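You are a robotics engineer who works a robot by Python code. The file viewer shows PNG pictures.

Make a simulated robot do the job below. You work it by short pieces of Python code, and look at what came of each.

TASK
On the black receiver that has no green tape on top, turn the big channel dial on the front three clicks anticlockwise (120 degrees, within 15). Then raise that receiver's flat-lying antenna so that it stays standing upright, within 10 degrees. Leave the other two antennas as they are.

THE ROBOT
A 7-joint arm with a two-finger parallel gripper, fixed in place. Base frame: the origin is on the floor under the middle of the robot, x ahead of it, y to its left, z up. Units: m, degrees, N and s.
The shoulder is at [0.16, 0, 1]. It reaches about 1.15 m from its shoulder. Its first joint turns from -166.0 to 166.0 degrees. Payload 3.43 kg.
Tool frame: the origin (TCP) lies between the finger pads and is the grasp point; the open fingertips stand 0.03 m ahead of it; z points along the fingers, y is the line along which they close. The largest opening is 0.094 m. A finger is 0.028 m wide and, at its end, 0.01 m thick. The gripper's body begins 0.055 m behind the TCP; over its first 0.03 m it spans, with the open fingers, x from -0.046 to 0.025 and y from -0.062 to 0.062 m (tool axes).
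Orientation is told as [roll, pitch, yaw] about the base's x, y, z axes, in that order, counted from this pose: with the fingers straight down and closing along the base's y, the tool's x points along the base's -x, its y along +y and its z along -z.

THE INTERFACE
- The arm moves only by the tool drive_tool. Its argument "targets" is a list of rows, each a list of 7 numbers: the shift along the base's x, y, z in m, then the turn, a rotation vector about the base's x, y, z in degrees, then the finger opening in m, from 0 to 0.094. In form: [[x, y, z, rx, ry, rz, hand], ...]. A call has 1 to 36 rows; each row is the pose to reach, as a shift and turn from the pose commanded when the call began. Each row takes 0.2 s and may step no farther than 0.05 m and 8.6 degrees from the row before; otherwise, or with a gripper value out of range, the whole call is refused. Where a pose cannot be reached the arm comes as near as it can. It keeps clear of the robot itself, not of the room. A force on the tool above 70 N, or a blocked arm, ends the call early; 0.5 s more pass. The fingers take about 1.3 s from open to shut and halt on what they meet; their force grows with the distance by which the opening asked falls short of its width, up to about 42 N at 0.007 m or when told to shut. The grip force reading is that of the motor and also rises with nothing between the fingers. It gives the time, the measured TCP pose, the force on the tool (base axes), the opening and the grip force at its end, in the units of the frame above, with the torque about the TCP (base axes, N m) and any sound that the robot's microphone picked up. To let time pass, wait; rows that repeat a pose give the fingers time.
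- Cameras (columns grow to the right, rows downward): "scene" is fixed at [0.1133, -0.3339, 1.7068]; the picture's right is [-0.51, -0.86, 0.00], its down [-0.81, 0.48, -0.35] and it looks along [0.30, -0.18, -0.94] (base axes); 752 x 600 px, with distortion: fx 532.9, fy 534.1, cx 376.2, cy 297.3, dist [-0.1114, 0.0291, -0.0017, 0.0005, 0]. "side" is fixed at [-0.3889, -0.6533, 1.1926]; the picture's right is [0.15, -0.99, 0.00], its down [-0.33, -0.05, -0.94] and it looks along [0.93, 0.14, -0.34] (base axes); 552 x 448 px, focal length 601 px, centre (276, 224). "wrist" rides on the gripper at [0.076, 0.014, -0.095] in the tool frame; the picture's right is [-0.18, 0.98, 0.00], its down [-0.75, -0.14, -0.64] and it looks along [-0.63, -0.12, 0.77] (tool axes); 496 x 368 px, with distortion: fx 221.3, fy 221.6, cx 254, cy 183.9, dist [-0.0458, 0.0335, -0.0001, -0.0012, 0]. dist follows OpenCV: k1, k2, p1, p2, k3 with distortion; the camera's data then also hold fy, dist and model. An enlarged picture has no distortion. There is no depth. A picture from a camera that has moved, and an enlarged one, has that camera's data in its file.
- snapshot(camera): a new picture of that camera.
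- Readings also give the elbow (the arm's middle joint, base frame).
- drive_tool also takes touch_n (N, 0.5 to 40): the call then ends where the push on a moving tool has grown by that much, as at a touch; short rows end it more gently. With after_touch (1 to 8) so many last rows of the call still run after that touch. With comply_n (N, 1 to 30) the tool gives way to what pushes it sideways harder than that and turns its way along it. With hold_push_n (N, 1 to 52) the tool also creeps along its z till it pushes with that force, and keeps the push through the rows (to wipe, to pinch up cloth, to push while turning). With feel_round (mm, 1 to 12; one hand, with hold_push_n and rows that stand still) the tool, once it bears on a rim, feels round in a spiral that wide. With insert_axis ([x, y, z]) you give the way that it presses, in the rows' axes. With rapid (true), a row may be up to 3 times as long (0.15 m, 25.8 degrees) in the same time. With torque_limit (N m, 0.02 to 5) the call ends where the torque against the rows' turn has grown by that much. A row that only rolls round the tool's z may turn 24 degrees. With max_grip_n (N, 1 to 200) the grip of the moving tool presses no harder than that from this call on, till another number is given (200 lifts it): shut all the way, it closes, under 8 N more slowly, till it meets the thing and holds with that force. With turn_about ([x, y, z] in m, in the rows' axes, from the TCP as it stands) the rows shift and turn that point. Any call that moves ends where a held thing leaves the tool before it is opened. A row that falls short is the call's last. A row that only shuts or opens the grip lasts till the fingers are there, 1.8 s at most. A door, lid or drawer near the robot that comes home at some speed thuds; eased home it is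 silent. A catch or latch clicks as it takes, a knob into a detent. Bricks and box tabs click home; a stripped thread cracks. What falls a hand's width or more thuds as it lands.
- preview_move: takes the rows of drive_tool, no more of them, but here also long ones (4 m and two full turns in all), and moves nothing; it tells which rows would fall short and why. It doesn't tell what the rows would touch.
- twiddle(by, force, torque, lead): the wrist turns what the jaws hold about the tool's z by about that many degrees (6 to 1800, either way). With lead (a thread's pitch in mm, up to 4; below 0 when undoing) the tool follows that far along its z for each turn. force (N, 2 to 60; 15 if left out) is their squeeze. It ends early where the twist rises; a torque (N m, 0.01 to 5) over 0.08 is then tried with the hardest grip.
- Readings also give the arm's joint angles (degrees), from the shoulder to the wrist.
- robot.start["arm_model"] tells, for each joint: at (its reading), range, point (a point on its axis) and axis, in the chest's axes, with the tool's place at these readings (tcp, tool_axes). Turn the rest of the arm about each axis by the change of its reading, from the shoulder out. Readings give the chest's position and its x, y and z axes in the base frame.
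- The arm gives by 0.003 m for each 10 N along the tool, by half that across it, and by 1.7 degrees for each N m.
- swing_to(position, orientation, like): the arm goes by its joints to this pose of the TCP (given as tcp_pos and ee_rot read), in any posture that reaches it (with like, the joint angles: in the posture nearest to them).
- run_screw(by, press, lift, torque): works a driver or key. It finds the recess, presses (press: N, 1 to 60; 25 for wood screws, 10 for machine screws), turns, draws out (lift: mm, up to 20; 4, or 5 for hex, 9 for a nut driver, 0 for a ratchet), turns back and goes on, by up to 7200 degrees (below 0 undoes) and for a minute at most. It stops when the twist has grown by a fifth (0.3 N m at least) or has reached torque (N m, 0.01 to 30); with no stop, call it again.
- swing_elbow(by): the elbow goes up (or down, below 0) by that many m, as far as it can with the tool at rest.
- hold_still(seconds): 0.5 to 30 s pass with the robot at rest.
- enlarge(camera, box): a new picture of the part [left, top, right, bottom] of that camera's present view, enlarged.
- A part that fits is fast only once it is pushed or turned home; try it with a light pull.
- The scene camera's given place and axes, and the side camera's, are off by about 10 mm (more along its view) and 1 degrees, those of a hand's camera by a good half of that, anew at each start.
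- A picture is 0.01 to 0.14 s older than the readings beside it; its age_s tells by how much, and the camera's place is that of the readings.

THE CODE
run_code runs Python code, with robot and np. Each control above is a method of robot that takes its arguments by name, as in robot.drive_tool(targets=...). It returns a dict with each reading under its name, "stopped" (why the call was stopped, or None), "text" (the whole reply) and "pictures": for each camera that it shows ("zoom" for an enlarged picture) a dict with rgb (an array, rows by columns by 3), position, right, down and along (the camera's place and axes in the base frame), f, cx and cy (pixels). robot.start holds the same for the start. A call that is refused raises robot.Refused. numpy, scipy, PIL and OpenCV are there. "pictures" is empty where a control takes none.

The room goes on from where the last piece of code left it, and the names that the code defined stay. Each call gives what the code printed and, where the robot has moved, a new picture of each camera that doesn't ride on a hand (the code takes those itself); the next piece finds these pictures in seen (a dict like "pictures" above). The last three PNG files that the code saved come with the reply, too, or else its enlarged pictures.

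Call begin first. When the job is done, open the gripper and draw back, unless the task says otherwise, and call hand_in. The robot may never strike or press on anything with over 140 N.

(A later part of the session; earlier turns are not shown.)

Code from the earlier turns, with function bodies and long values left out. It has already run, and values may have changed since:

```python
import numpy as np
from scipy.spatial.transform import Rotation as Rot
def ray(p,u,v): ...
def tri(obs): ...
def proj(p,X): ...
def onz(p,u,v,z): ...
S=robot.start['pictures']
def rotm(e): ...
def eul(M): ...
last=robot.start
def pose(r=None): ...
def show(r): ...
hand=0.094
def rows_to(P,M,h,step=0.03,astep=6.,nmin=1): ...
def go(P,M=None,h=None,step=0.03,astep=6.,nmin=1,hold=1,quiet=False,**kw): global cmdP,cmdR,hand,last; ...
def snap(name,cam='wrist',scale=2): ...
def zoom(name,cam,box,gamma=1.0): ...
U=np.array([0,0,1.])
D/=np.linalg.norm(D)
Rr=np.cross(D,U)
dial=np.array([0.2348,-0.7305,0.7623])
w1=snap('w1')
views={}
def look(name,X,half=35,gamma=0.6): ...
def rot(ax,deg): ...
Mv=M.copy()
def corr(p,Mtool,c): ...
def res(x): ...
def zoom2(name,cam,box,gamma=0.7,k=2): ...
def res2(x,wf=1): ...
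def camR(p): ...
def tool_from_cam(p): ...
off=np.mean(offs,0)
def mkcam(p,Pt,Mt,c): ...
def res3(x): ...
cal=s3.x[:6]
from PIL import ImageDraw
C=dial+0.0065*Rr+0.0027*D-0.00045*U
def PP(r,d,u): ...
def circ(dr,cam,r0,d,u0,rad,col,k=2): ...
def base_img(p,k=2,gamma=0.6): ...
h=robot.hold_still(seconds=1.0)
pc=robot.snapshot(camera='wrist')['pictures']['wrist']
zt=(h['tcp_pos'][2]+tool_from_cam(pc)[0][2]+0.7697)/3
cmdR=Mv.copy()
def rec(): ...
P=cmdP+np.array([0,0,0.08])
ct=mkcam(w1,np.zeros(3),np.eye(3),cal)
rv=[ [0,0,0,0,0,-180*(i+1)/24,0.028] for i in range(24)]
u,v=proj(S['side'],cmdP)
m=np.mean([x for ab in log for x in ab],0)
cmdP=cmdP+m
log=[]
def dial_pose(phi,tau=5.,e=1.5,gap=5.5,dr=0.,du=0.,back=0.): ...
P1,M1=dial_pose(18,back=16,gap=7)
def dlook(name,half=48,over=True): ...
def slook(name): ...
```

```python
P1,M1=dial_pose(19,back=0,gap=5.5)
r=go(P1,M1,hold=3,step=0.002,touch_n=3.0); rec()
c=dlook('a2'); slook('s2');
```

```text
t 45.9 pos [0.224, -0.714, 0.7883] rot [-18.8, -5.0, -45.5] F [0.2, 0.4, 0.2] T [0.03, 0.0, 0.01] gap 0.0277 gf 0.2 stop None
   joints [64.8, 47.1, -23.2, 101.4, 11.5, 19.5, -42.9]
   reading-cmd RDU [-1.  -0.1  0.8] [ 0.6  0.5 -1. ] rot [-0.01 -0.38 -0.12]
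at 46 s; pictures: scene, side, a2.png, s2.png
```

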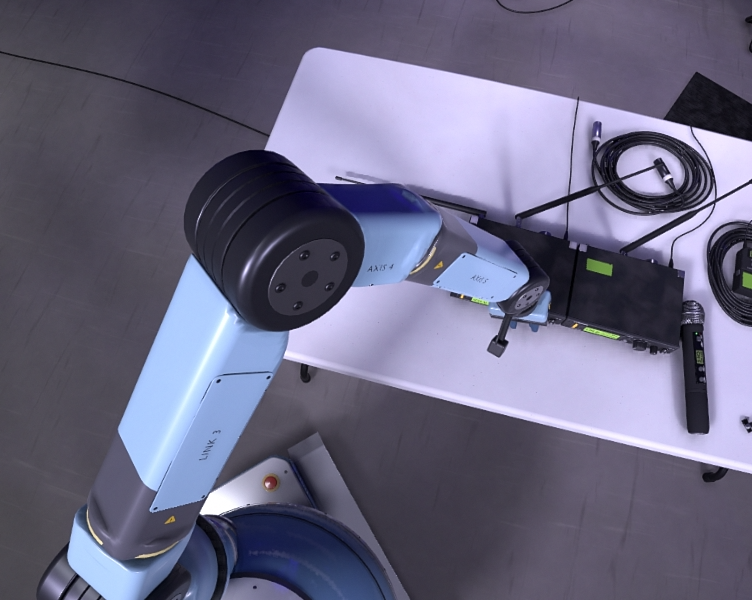

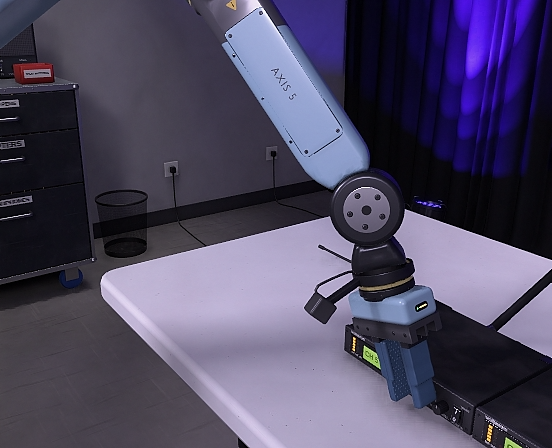

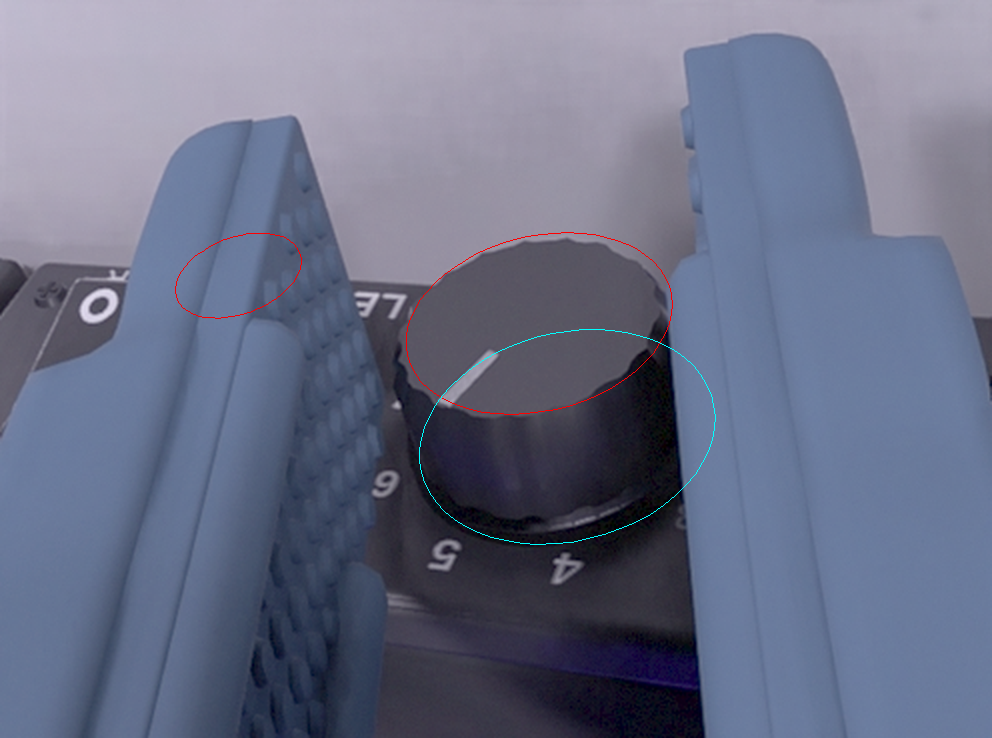

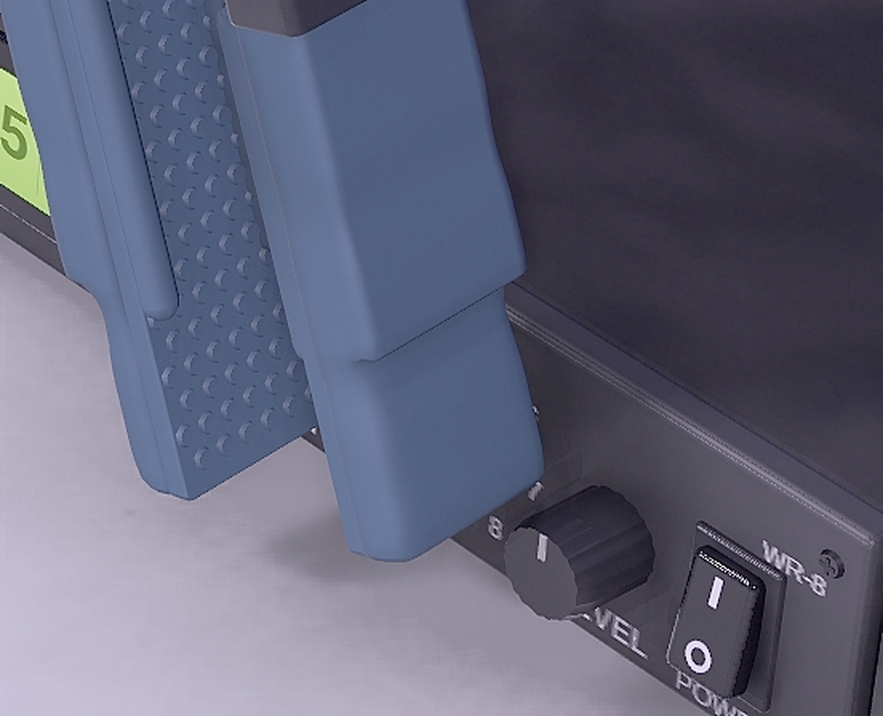

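```python
def frd(r): 
    F=np.array(r['wrist_force']);T=np.array(r['wrist_torque'])
    print('   F RDU',np.round([F@Rr,F@D,F@U],1),'T RDU',np.round([T@Rr,T@D,T@U],3))
r=go(cmdP,cmdR,h=0.0,hold=4,max_grip_n=15); frd(r); rec()
c=dlook('a3'); slook('s3');
```

```text
t 47.7 pos [0.2227, -0.7148, 0.7878] rot [-19.4, -4.7, -45.2] F [2.2, -2.2, 1.1] T [-0.11, -0.03, 0.02] gap 0.0232 gf 12.8 stop None
   joints [64.3, 47.1, -23.6, 101.4, 11.2, 19.4, -42.7]
   F RDU [-0.1  3.1  1.1] T RDU [ 0.101 -0.053  0.02 ]
   reading-cmd RDU [ 0.5 -0.4  0.3] [0.8 0.5 0.3] rot [-0.21  0.25  0.13]
at 48 s; pictures: scene, side, a3.png, s3.png
```

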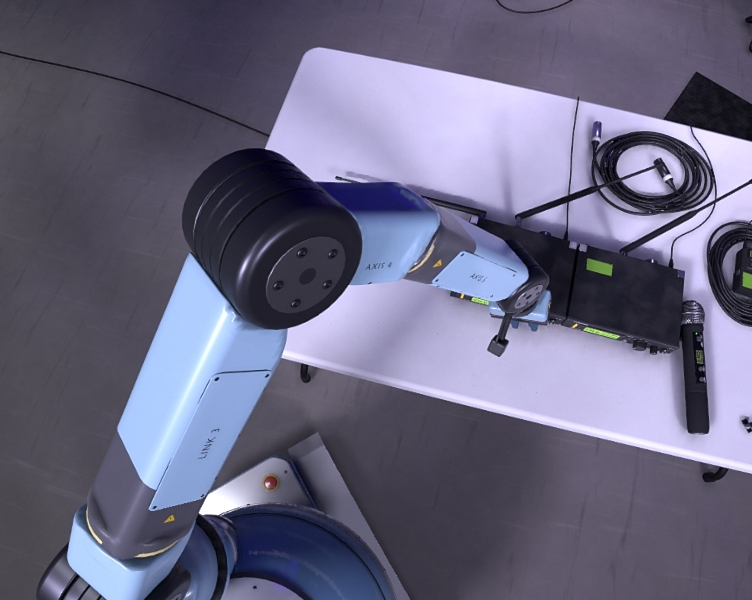

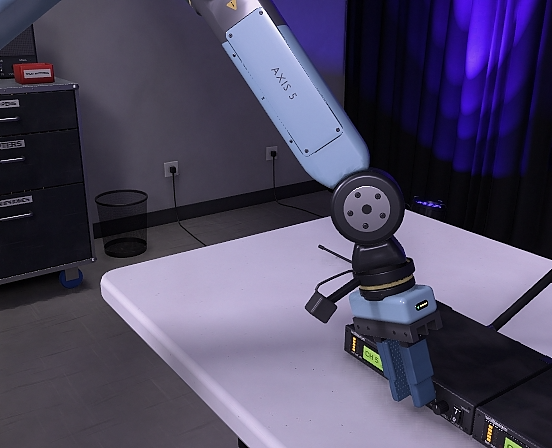

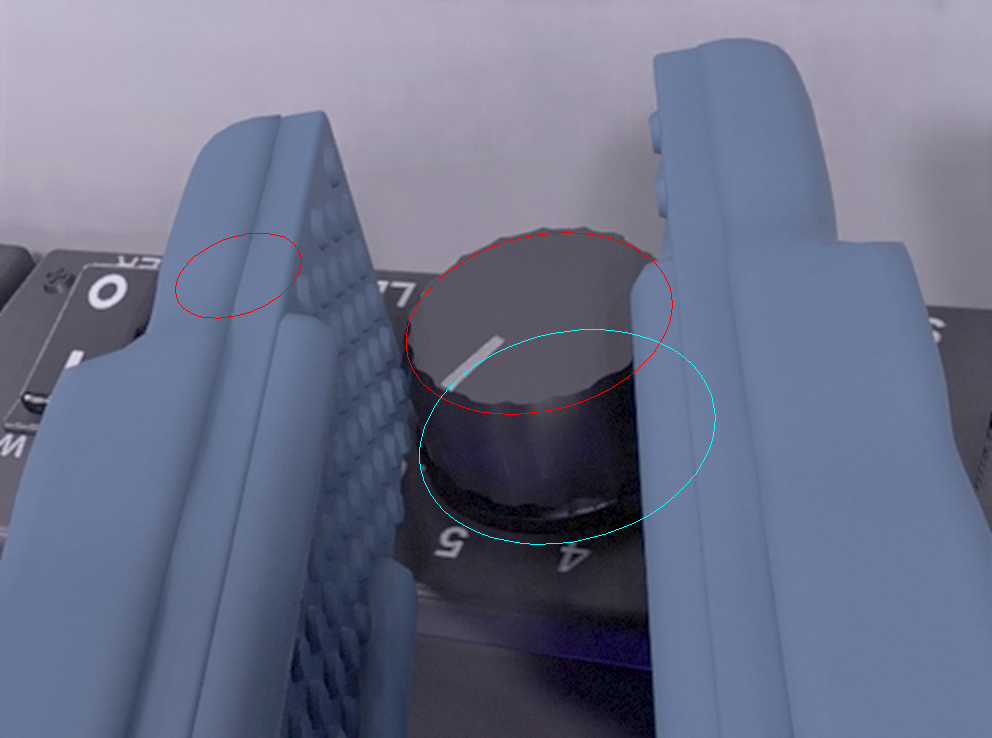

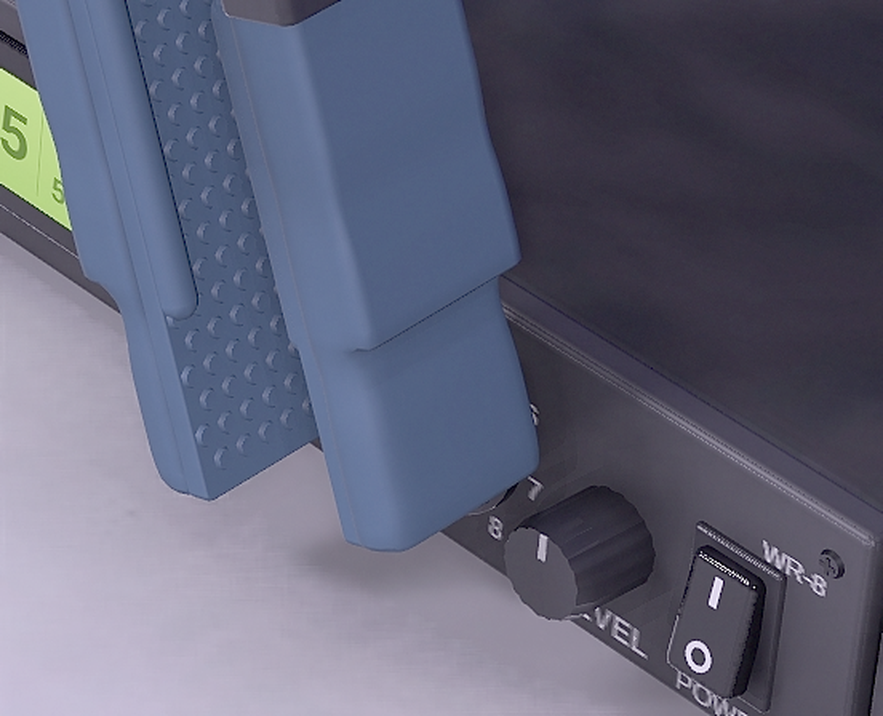

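```python
def path(poses,hs=None,hold=1,**kw):
    global cmdP,cmdR,hand,last
    rows=[]
    for i,(P,Mx) in enumerate(poses):
        h=hand if hs is None else hs[i]
        rows.append(list(map(float,np.r_[P-cmdP,Rot.from_matrix(Mx@cmdR.T).as_rotvec(degrees=True),h])))
    rows+=[rows[-1]]*hold
    r=robot.drive_tool(targets=rows,**kw); last=r; hand=rows[-1][6]
    if r['stopped']: cmdP,cmdR=pose(r)
    else: cmdP,cmdR=poses[-1][0].copy(),poses[-1][1].copy()
    show(r); frd(r); return r
def arc(a,b,st=2.,**k):
    n=int(np.ceil(abs(b-a)/st)); return [dial_pose(a+(b-a)*(i+1)/n,**k) for i in range(n)]
Pe,Me=dial_pose(49); print(robot.preview_move(targets=rows_to(Pe,Me,0.0))['text'])
phi=19
for t in (25,31,37):
    r=path(arc(phi,t,1.5),hold=2); phi=t
    if r['stopped'] or np.linalg.norm(r['wrist_force'])>9: break
c=dlook('a4'); slook('s4');
```

```text
every row is in reach
t 49.0 pos [0.2249, -0.7123, 0.7877] rot [-25.2, -4.7, -44.6] F [-1.2, -4.0, 2.0] T [-0.14, 0.01, 0.0] gap 0.0232 gf 12.0 stop None
   joints [58.5, 48.5, -29.3, 103.4, 10.1, 14.7, -39.3]
   F RDU [3.6 2.1 2. ] T RDU [ 0.096 -0.103  0.   ]
t 50.3 pos [0.2264, -0.7112, 0.7863] rot [-31.1, -4.4, -44.3] F [-1.4, -0.8, 1.5] T [-0.08, 0.02, 0.0] gap 0.0232 gf 12.3 stop None
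   joints [52.1, 51.1, -35.8, 105.1, 9.9, 10.6, -35.7]
   F RDU [ 1.6 -0.4  1.5] T RDU [ 0.045 -0.069  0.   ]
t 51.6 pos [0.2286, -0.7107, 0.785] rot [-37.2, -3.8, -43.9] F [-1.4, -0.4, 2.1] T [-0.04, 0.05, -0.02] gap 0.0232 gf 11.8 stop None
   joints [45.7, 54.9, -42.5, 106.5, 10.5, 7.1, -32.2]
   F RDU [ 1.3 -0.7  2.1] T RDU [-0.005 -0.064 -0.02 ]
at 52 s; pictures: scene, side, a4.png, s4.png
```

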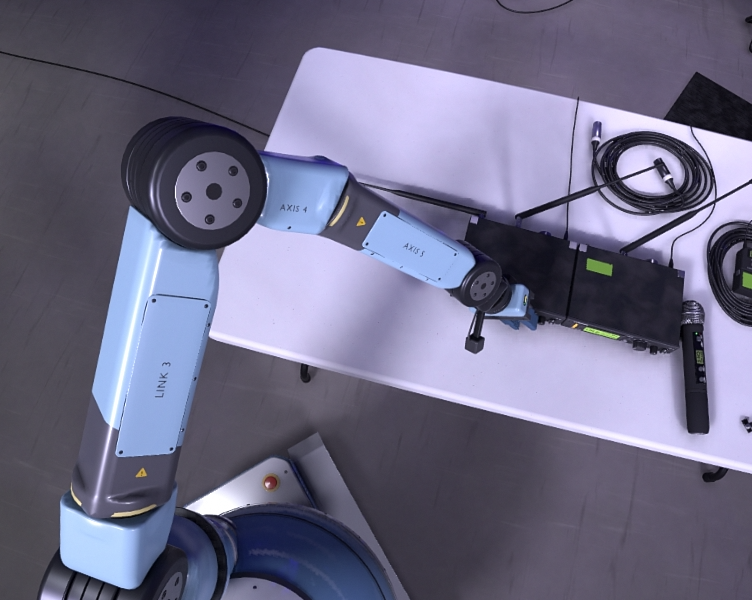

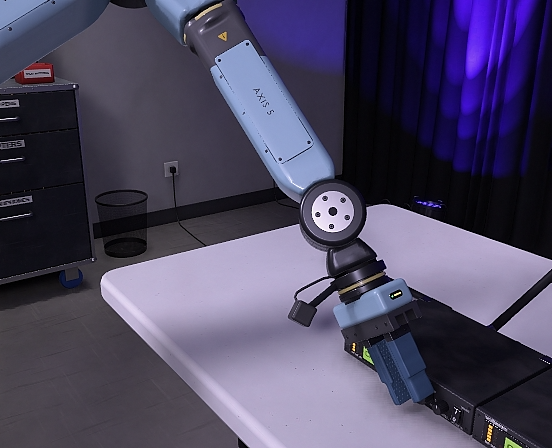

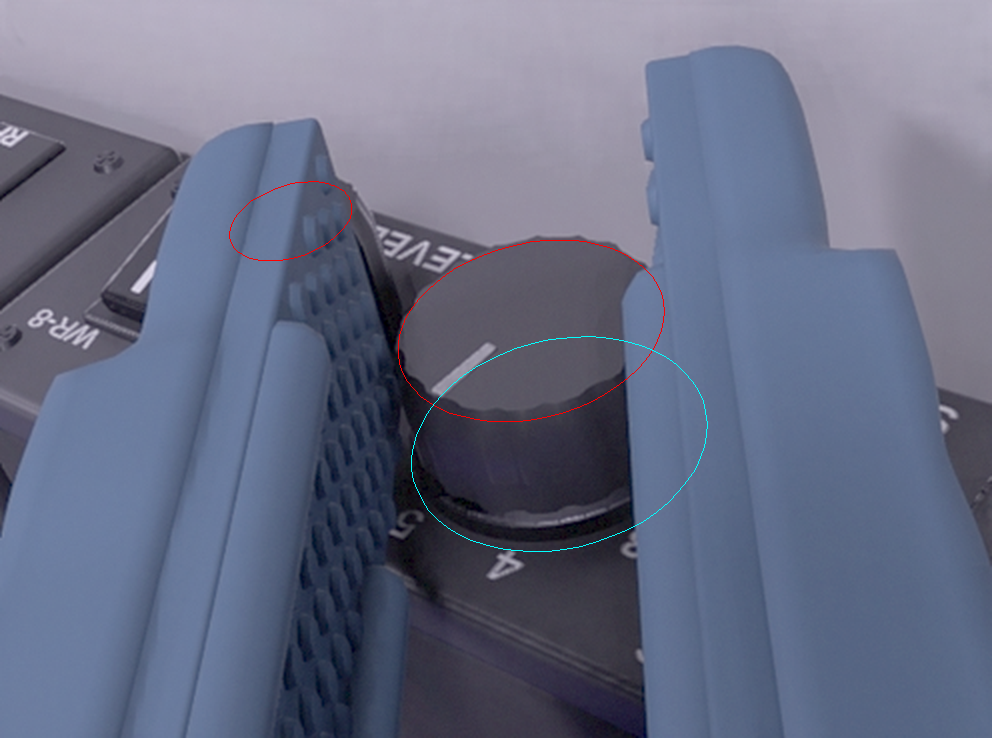

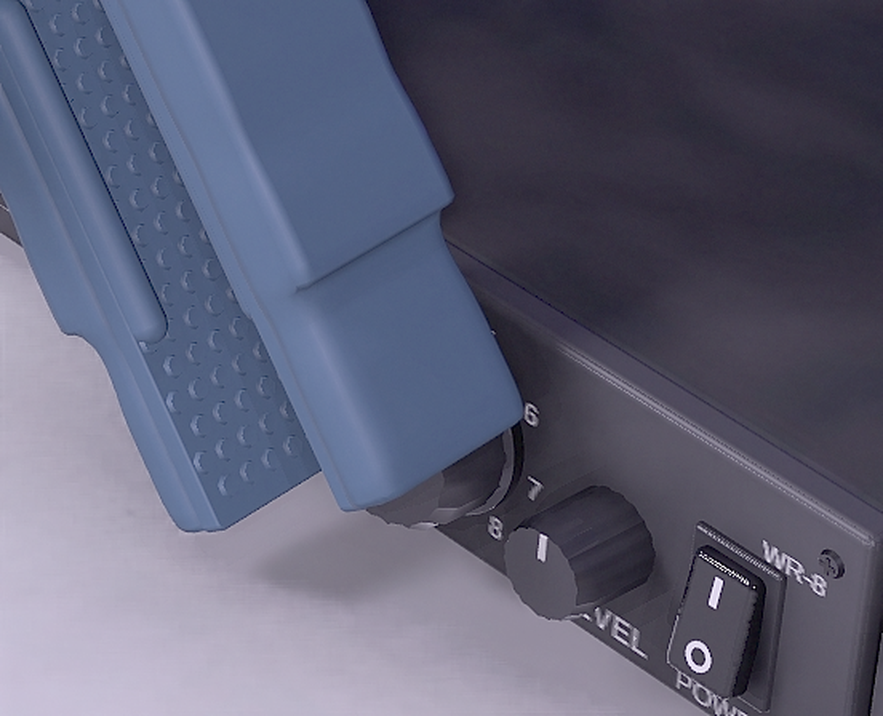

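```python
for t in (42,46,50):
    r=path(arc(phi,t,1.4),hold=2); phi=t
    print(r['elbow'])
    if r['stopped'] or np.linalg.norm(r['wrist_force'])>7: break
c=dlook('a5'); zoom2('s5','side',[290,290,475,440],gamma=0.6,k=1.6);
```

```text
t 53.3 pos [0.2299, -0.7081, 0.7832] rot [-42.3, -3.7, -43.8] F [-0.3, -2.9, 2.7] T [-0.07, 0.03, 0.01] gap 0.0232 gf 12.6 stop None
   joints [40.8, 58.7, -47.6, 107.7, 11.7, 4.2, -29.6]
   F RDU [2.2 1.9 2.7] T RDU [ 0.031 -0.07   0.01 ]
[0.473, -0.3125, 1.2351]
t 54.4 pos [0.2323, -0.7076, 0.7813] rot [-46.2, -3.4, -43.6] F [-2.2, -0.9, 2.7] T [-0.07, 0.04, -0.02] gap 0.0232 gf 12.2 stop None
   joints [37.4, 62.0, -51.3, 108.2, 13.0, 2.8, -27.7]
   F RDU [ 2.2 -0.8  2.7] T RDU [ 0.024 -0.077 -0.02 ]
[0.5015, -0.3001, 1.2074]
t 55.5 pos [0.2316, -0.7075, 0.781] rot [-50.1, -3.1, -43.1] F [-0.4, -0.1, 2.5] T [-0.02, 0.12, 0.0] gap 0.0232 gf 12.7 stop None
   joints [34.2, 65.7, -54.7, 108.8, 14.3, 1.2, -25.9]
   F RDU [ 0.4 -0.2  2.5] T RDU [-0.067 -0.101  0.   ]
[0.5232, -0.2914, 1.1798]
at 56 s; pictures: scene, side, a5.png, s5.png
```

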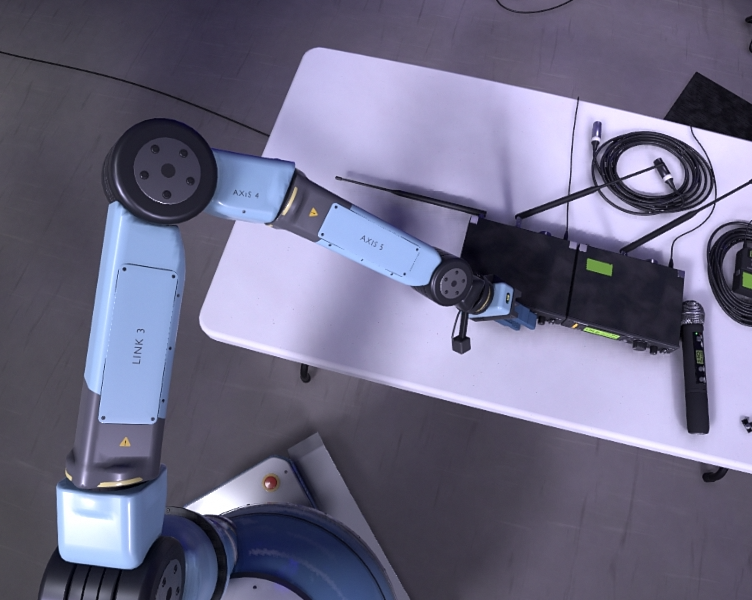

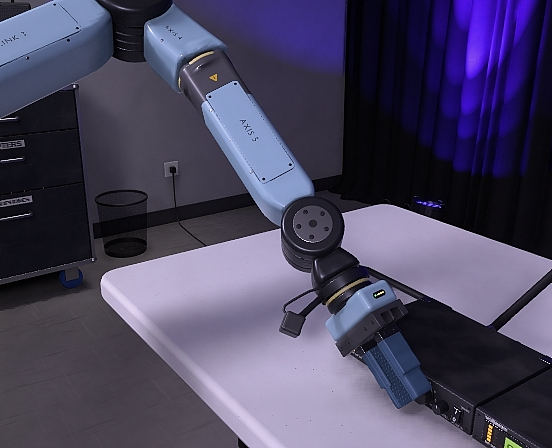

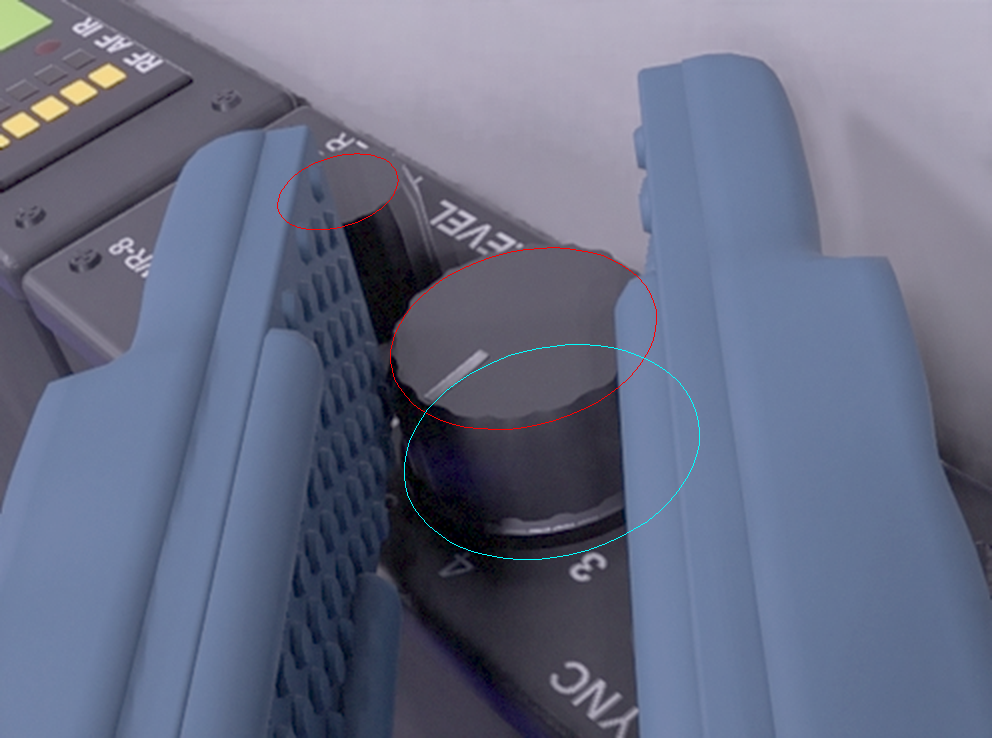

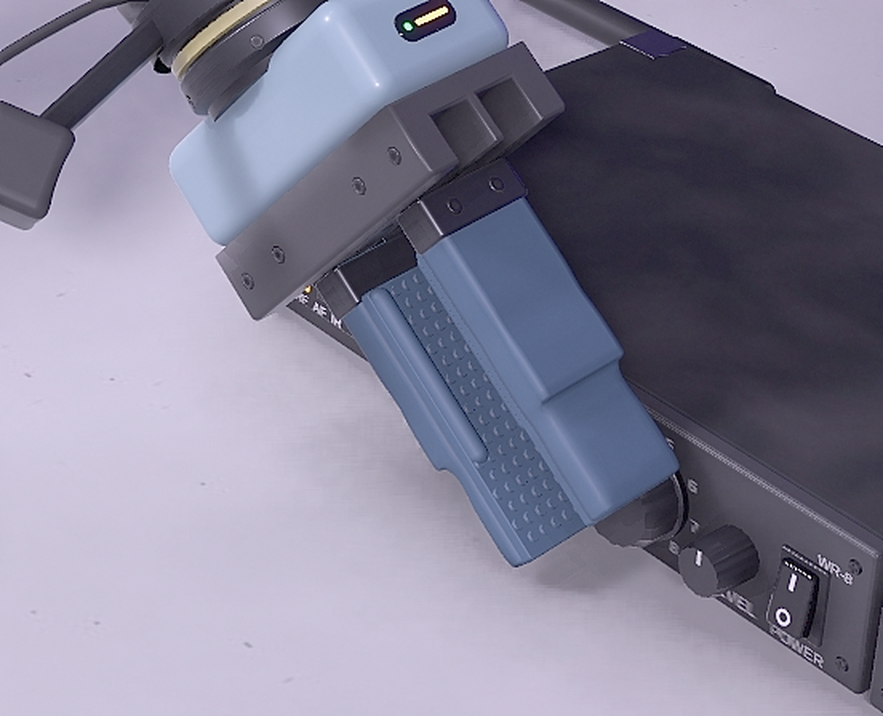

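```python
r=path([dial_pose(50)],hs=[0.028],hold=2); print(r['text'])
r=path([dial_pose(50,back=b) for b in (3,6,9,12)]+arc(50,20,3,back=12),hold=2)
c=dlook('a6'); zoom2('s6','side',[335,320,475,433],gamma=0.6,k=1.6);
def ptr(cam,uv_in,uv_out,d=-13):
    o=[]
    for uv in (uv_in,uv_out):
        a,b=ray(cam,uv[0]/2,uv[1]/2); t=((PP(0,d,0)-a)@D)/(b@D); x=a+t*b-C; o.append(np.array([x@Rr,x@U])*1000)
    dd=o[1]-o[0]; print(o,'angle cw from top',np.degrees(np.arctan2(dd[0],dd[1])).round(1),np.degrees(np.arctan2(o[1][0],o[1][1])).round(1))
```

```text
t 56.5 pos [0.2321, -0.7065, 0.7796] rot [-50.1, -3.0, -43.2] F [-0.2, 0.0, -0.4] T [0.01, 0.0, 0.01] gap 0.0286 gf 0.0 stop None
   joints [34.1, 65.8, -54.7, 108.8, 14.4, 1.2, -25.8]
   F RDU [ 0.1 -0.1 -0.4] T RDU [-0.007  0.007  0.01 ]
time_s: 56.5
tcp_pos: [0.2321, -0.7065, 0.7796]
ee_rot: [-50.1, -3.0, -43.2]
wrist_force: [-0.2, 0.0, -0.4]
mean force: [-0.43, -0.32, 1.14]
wrist_torque: [0.01, 0.0, 0.01]
finger_gap: 0.0286
finger_force: 0.0
joint angles: [34.1, 65.8, -54.7, 108.8, 14.4, 1.2, -25.8]
elbow: [0.5229, -0.2912, 1.1795]
joints allow a turn about the tool's z of: [260.0, -320.0]
chest position: [0.1612, -0.0002, 0.9987]
chest axes: [[1.0, 0.0, -0.0006], [0.0, 1.0, 0.0001], [0.0006, -0.0001, 1.0]]
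t 59.9 pos [0.2249, -0.7108, 0.7982] rot [-20.1, -5.0, -45.4] F [0.1, 0.0, 0.1] T [0.0, 0.02, 0.0] gap 0.0286 gf 0.0 stop None
   joints [63.0, 46.2, -24.6, 102.3, 10.3, 19.2, -41.4]
   F RDU [-0.1  0.1  0.1] T RDU [-0.014 -0.015  0.   ]
at 60 s; pictures: scene, side, a6.png, s6.png
```

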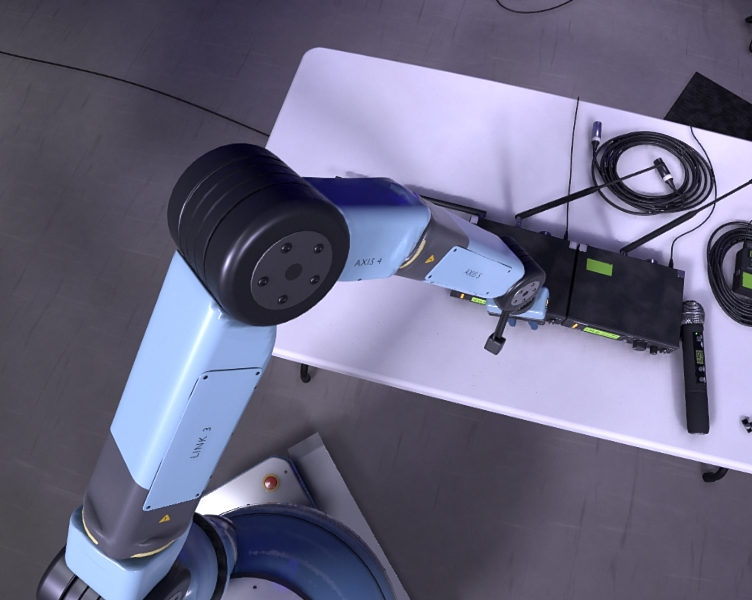

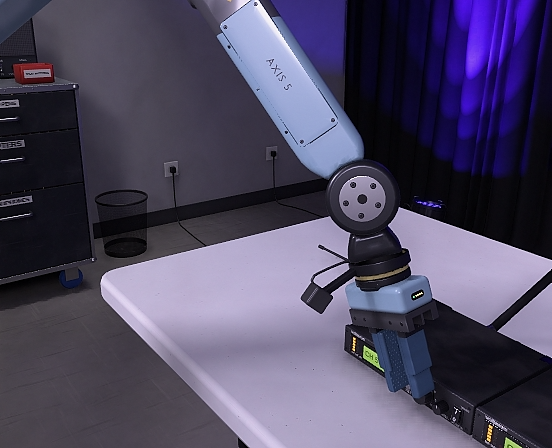

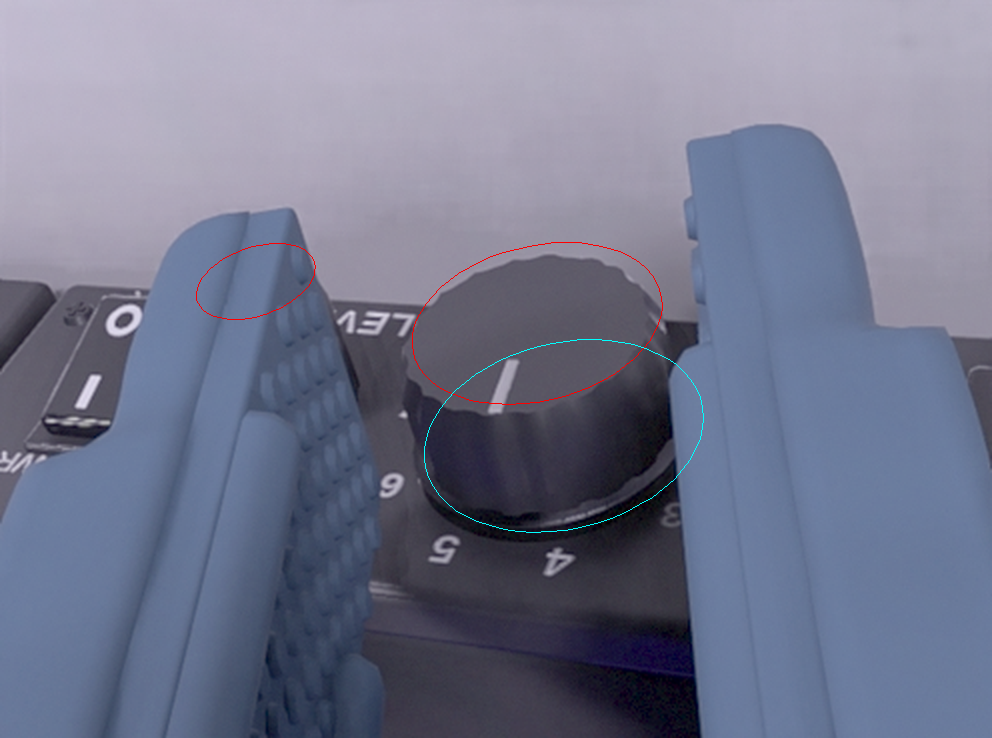

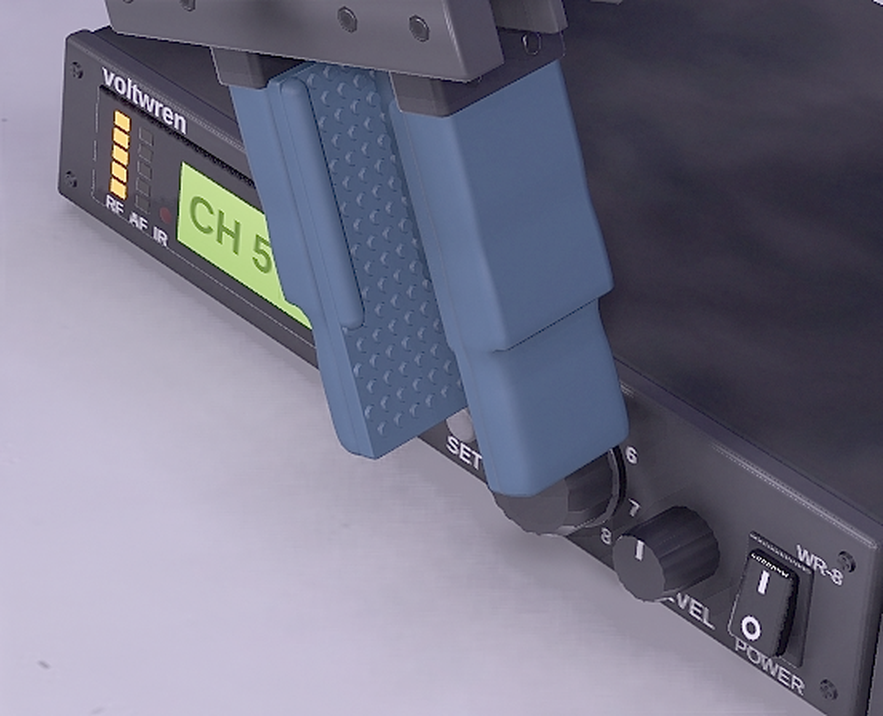

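```python
ptr(c,(513,360),(496,413))
def stroke(a,b,grip=15):
    r=path([dial_pose(a,back=x) for x in (12,10,8,6,4,2,0)],hold=3,touch_n=3.0)
    if r['stopped']: return False
    r=path([dial_pose(a)],hs=[0.0],hold=4,max_grip_n=grip)
    if np.linalg.norm(r['wrist_force'])>8 or abs(r['finger_gap']-0.023)>0.002: return False
    ph=a; n=int(np.ceil((b-a)/8))
    for i in range(n):
        t=a+(b-a)*(i+1)/n
        r=path(arc(ph,t,1.5),hold=1); ph=t
        if r['stopped'] or np.linalg.norm(r['wrist_force'])>9: print('halt at',ph); return False
    return True
def release(b,a=19):
    r=path([dial_pose(b)],hs=[0.028],hold=2)
    r=path([dial_pose(b,back=x) for x in (3,6,9,12)]+arc(b,a,3,back=12),hold=3)
ok=stroke(19,50)
if ok: release(50)
c=dlook('a7'); zoom2('s7','side',[335,320,475,433],gamma=0.6,k=1.6);
```

```text
[array([0.1771, 5.4476]), array([-0.7114, 12.0609])] angle cw from top -7.7 -3.4
t 62.0 pos [0.2235, -0.7137, 0.7867] rot [-19.2, -4.6, -45.4] F [-0.5, 0.2, 0.6] T [0.0, -0.02, -0.02] gap 0.0286 gf 0.0 stop None
   joints [64.6, 47.2, -23.4, 101.2, 10.6, 19.7, -42.1]
   F RDU [ 0.2 -0.5  0.6] T RDU [ 0.014  0.015 -0.02 ]
t 63.8 pos [0.2226, -0.7141, 0.7874] rot [-19.1, -5.0, -45.2] F [3.1, -2.7, 1.8] T [-0.05, -0.05, 0.0] gap 0.0235 gf 12.8 stop None
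   joints [64.8, 47.1, -23.1, 101.3, 10.6, 19.5, -42.2]
   F RDU [-0.4  4.1  1.8] T RDU [0.071 0.002 0.   ]
t 65.5 pos [0.226, -0.7123, 0.7885] rot [-26.8, -4.6, -44.6] F [0.6, -3.2, -0.3] T [-0.02, 0.07, 0.04] gap 0.0235 gf 13.0 stop None
   joints [56.8, 49.2, -31.0, 103.9, 9.2, 13.5, -37.5]
   F RDU [ 1.7  2.7 -0.3] T RDU [-0.033 -0.065  0.04 ]
t 67.2 pos [0.2284, -0.7108, 0.7849] rot [-34.4, -4.3, -43.9] F [-2.3, -4.4, 1.8] T [-0.06, 0.07, 0.06] gap 0.0235 gf 12.9 stop None
   joints [48.8, 52.9, -39.2, 106.1, 9.3, 8.1, -33.1]
   >> heard: click
   F RDU [4.7 1.6 1.8] T RDU [-0.004 -0.092  0.06 ]
t 68.7 pos [0.2304, -0.709, 0.7827] rot [-42.6, -3.7, -43.5] F [1.4, -2.5, 2.4] T [-0.09, 0.02, 0.02] gap 0.0235 gf 12.9 stop None
   joints [40.9, 58.7, -47.5, 107.7, 10.9, 4.0, -29.0]
   F RDU [0.7 2.8 2.4] T RDU [ 0.052 -0.076  0.02 ]
t 70.3 pos [0.2321, -0.707, 0.7793] rot [-50.2, -3.2, -43.0] F [-0.6, -2.9, 3.7] T [-0.18, -0.01, -0.02] gap 0.0235 gf 12.9 stop None
   joints [34.3, 65.6, -54.5, 108.9, 13.6, 0.9, -25.3]
   F RDU [2.4 1.7 3.7] T RDU [ 0.138 -0.115 -0.02 ]
t 72.0 pos [0.2342, -0.7064, 0.7802] rot [-50.4, -3.2, -42.9] F [0.0, -0.3, -0.3] T [0.01, -0.04, 0.04] gap 0.0283 gf 0.0 stop None
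   joints [34.1, 65.9, -54.7, 108.9, 13.7, 0.8, -25.2]
   F RDU [ 0.2  0.2 -0.3] T RDU [0.02  0.036 0.04 ]
t 75.7 pos [0.2273, -0.7116, 0.7988] rot [-19.1, -4.5, -45.6] F [-0.4, -0.5, -0.3] T [0.01, 0.01, -0.02] gap 0.0283 gf 0.1 stop None
   joints [63.8, 46.1, -23.8, 101.6, 9.9, 20.6, -41.2]
   F RDU [ 0.6  0.1 -0.3] T RDU [-0.014 -0.    -0.02 ]
at 76 s; pictures: scene, side, a7.png, s7.png
```

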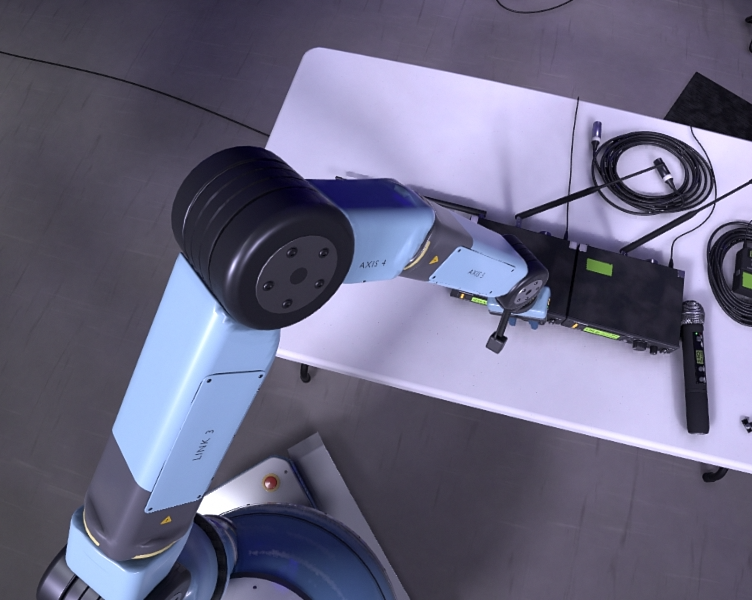

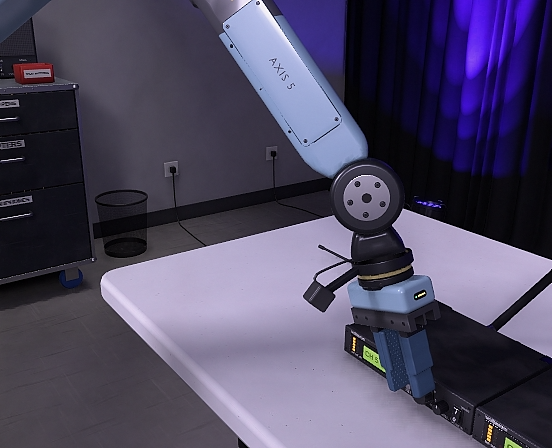

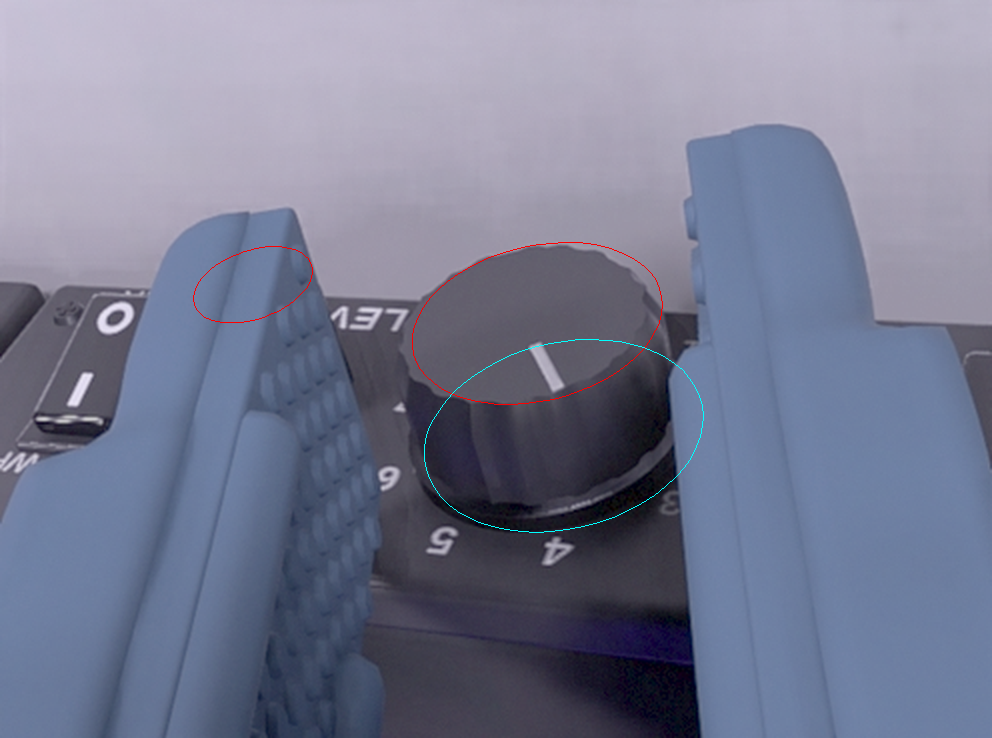

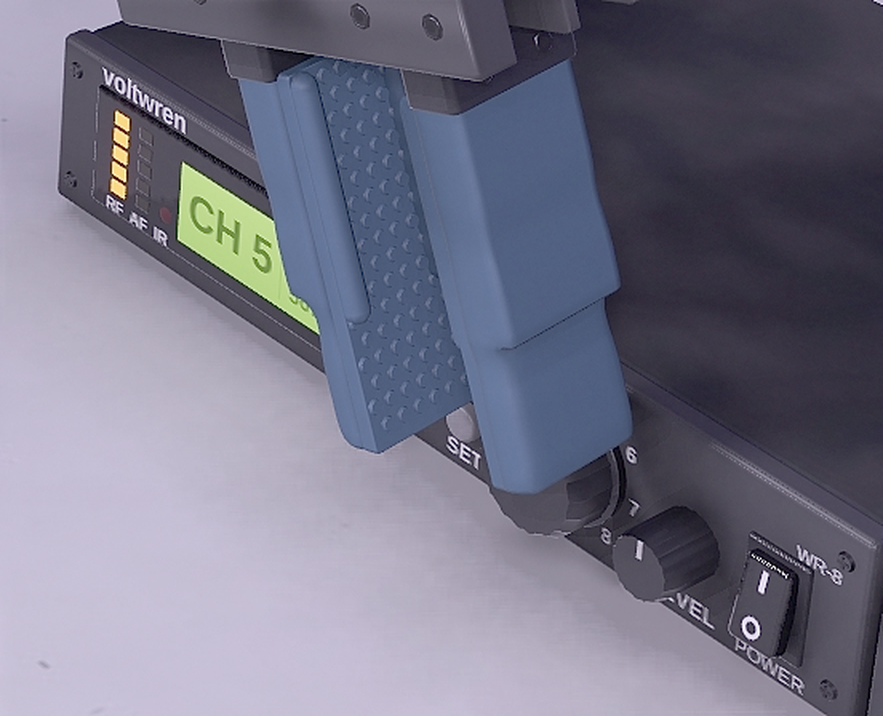

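```python
ptr(c,(535,344),(559,391))
ok=stroke(19,50)
if ok: release(50)
c=dlook('a8'); zoom2('s8','side',[335,320,475,433],gamma=0.6,k=1.6);
```

```text
[array([-0.9818,  3.2192]), array([-4.9742,  8.8701])] angle cw from top -35.2 -29.3
t 77.9 pos [0.2241, -0.7147, 0.7878] rot [-19.1, -4.5, -45.6] F [0.2, 0.2, -0.1] T [-0.01, 0.0, -0.02] gap 0.0283 gf 0.1 stop None
   joints [64.5, 47.2, -23.3, 101.2, 10.1, 19.8, -41.4]
   F RDU [-0.3 -0.  -0.1] T RDU [ 0.007 -0.007 -0.02 ]
t 79.7 pos [0.2237, -0.7144, 0.7887] rot [-19.1, -4.6, -45.6] F [-2.1, -2.1, 0.8] T [-0.09, 0.05, 0.01] gap 0.0236 gf 12.2 stop None
   joints [64.5, 47.1, -23.3, 101.1, 10.0, 19.9, -41.3]
   F RDU [3.  0.1 0.8] T RDU [ 0.032 -0.098  0.01 ]
t 81.2 pos [0.2266, -0.7135, 0.7869] rot [-26.9, -4.6, -44.8] F [2.2, -2.0, 2.8] T [-0.07, -0.05, 0.01] gap 0.0236 gf 12.8 stop None
   joints [56.7, 49.2, -31.1, 103.9, 8.7, 13.5, -36.8]
   F RDU [-0.2  3.   2.8] T RDU [ 0.085 -0.011  0.01 ]
t 82.7 pos [0.2288, -0.7105, 0.7857] rot [-34.7, -4.4, -44.0] F [2.4, -2.0, 0.5] T [-0.04, 0.06, 0.03] gap 0.0236 gf 12.4 stop None
   joints [48.5, 53.0, -39.4, 106.2, 8.8, 7.9, -32.4]
   F RDU [-0.4  3.1  0.5] T RDU [-0.012 -0.071  0.03 ]
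t 84.2 pos [0.2309, -0.709, 0.7831] rot [-42.4, -3.6, -43.6] F [0.2, -0.2, 1.2] T [-0.05, 0.09, -0.01] gap 0.0236 gf 12.4 stop None
   joints [40.7, 58.8, -47.7, 107.6, 10.5, 4.3, -28.3]
   >> heard: click
   F RDU [-0.   0.3  1.2] T RDU [-0.025 -0.1   -0.01 ]
t 85.7 pos [0.234, -0.7062, 0.78] rot [-50.3, -3.5, -43.2] F [1.8, -1.7, 2.0] T [-0.05, -0.04, 0.07] gap 0.0236 gf 12.7 stop None
   joints [34.2, 65.6, -54.6, 109.0, 13.2, 0.8, -24.6]
   F RDU [-0.2  2.5  2. ] T RDU [ 0.064 -0.005  0.07 ]
t 86.7 pos [0.2316, -0.7048, 0.7809] rot [-50.3, -3.4, -43.1] F [-0.5, -0.5, 0.9] T [0.04, 0.0, 0.05] gap 0.0285 gf 0.1 stop None
   joints [34.1, 65.6, -54.6, 109.1, 13.2, 0.7, -24.6]
   F RDU [0.7 0.  0.9] T RDU [-0.029  0.027  0.05 ]
t 90.4 pos [0.2263, -0.7112, 0.8003] rot [-19.0, -4.7, -45.5] F [0.5, -0.3, 0.0] T [-0.03, 0.01, 0.0] gap 0.0285 gf 0.1 stop None
   joints [64.2, 45.9, -23.3, 101.8, 9.3, 20.4, -40.9]
   F RDU [-0.2  0.6  0. ] T RDU [ 0.015 -0.028  0.   ]
at 90 s; pictures: scene, side, a8.png, s8.png
```

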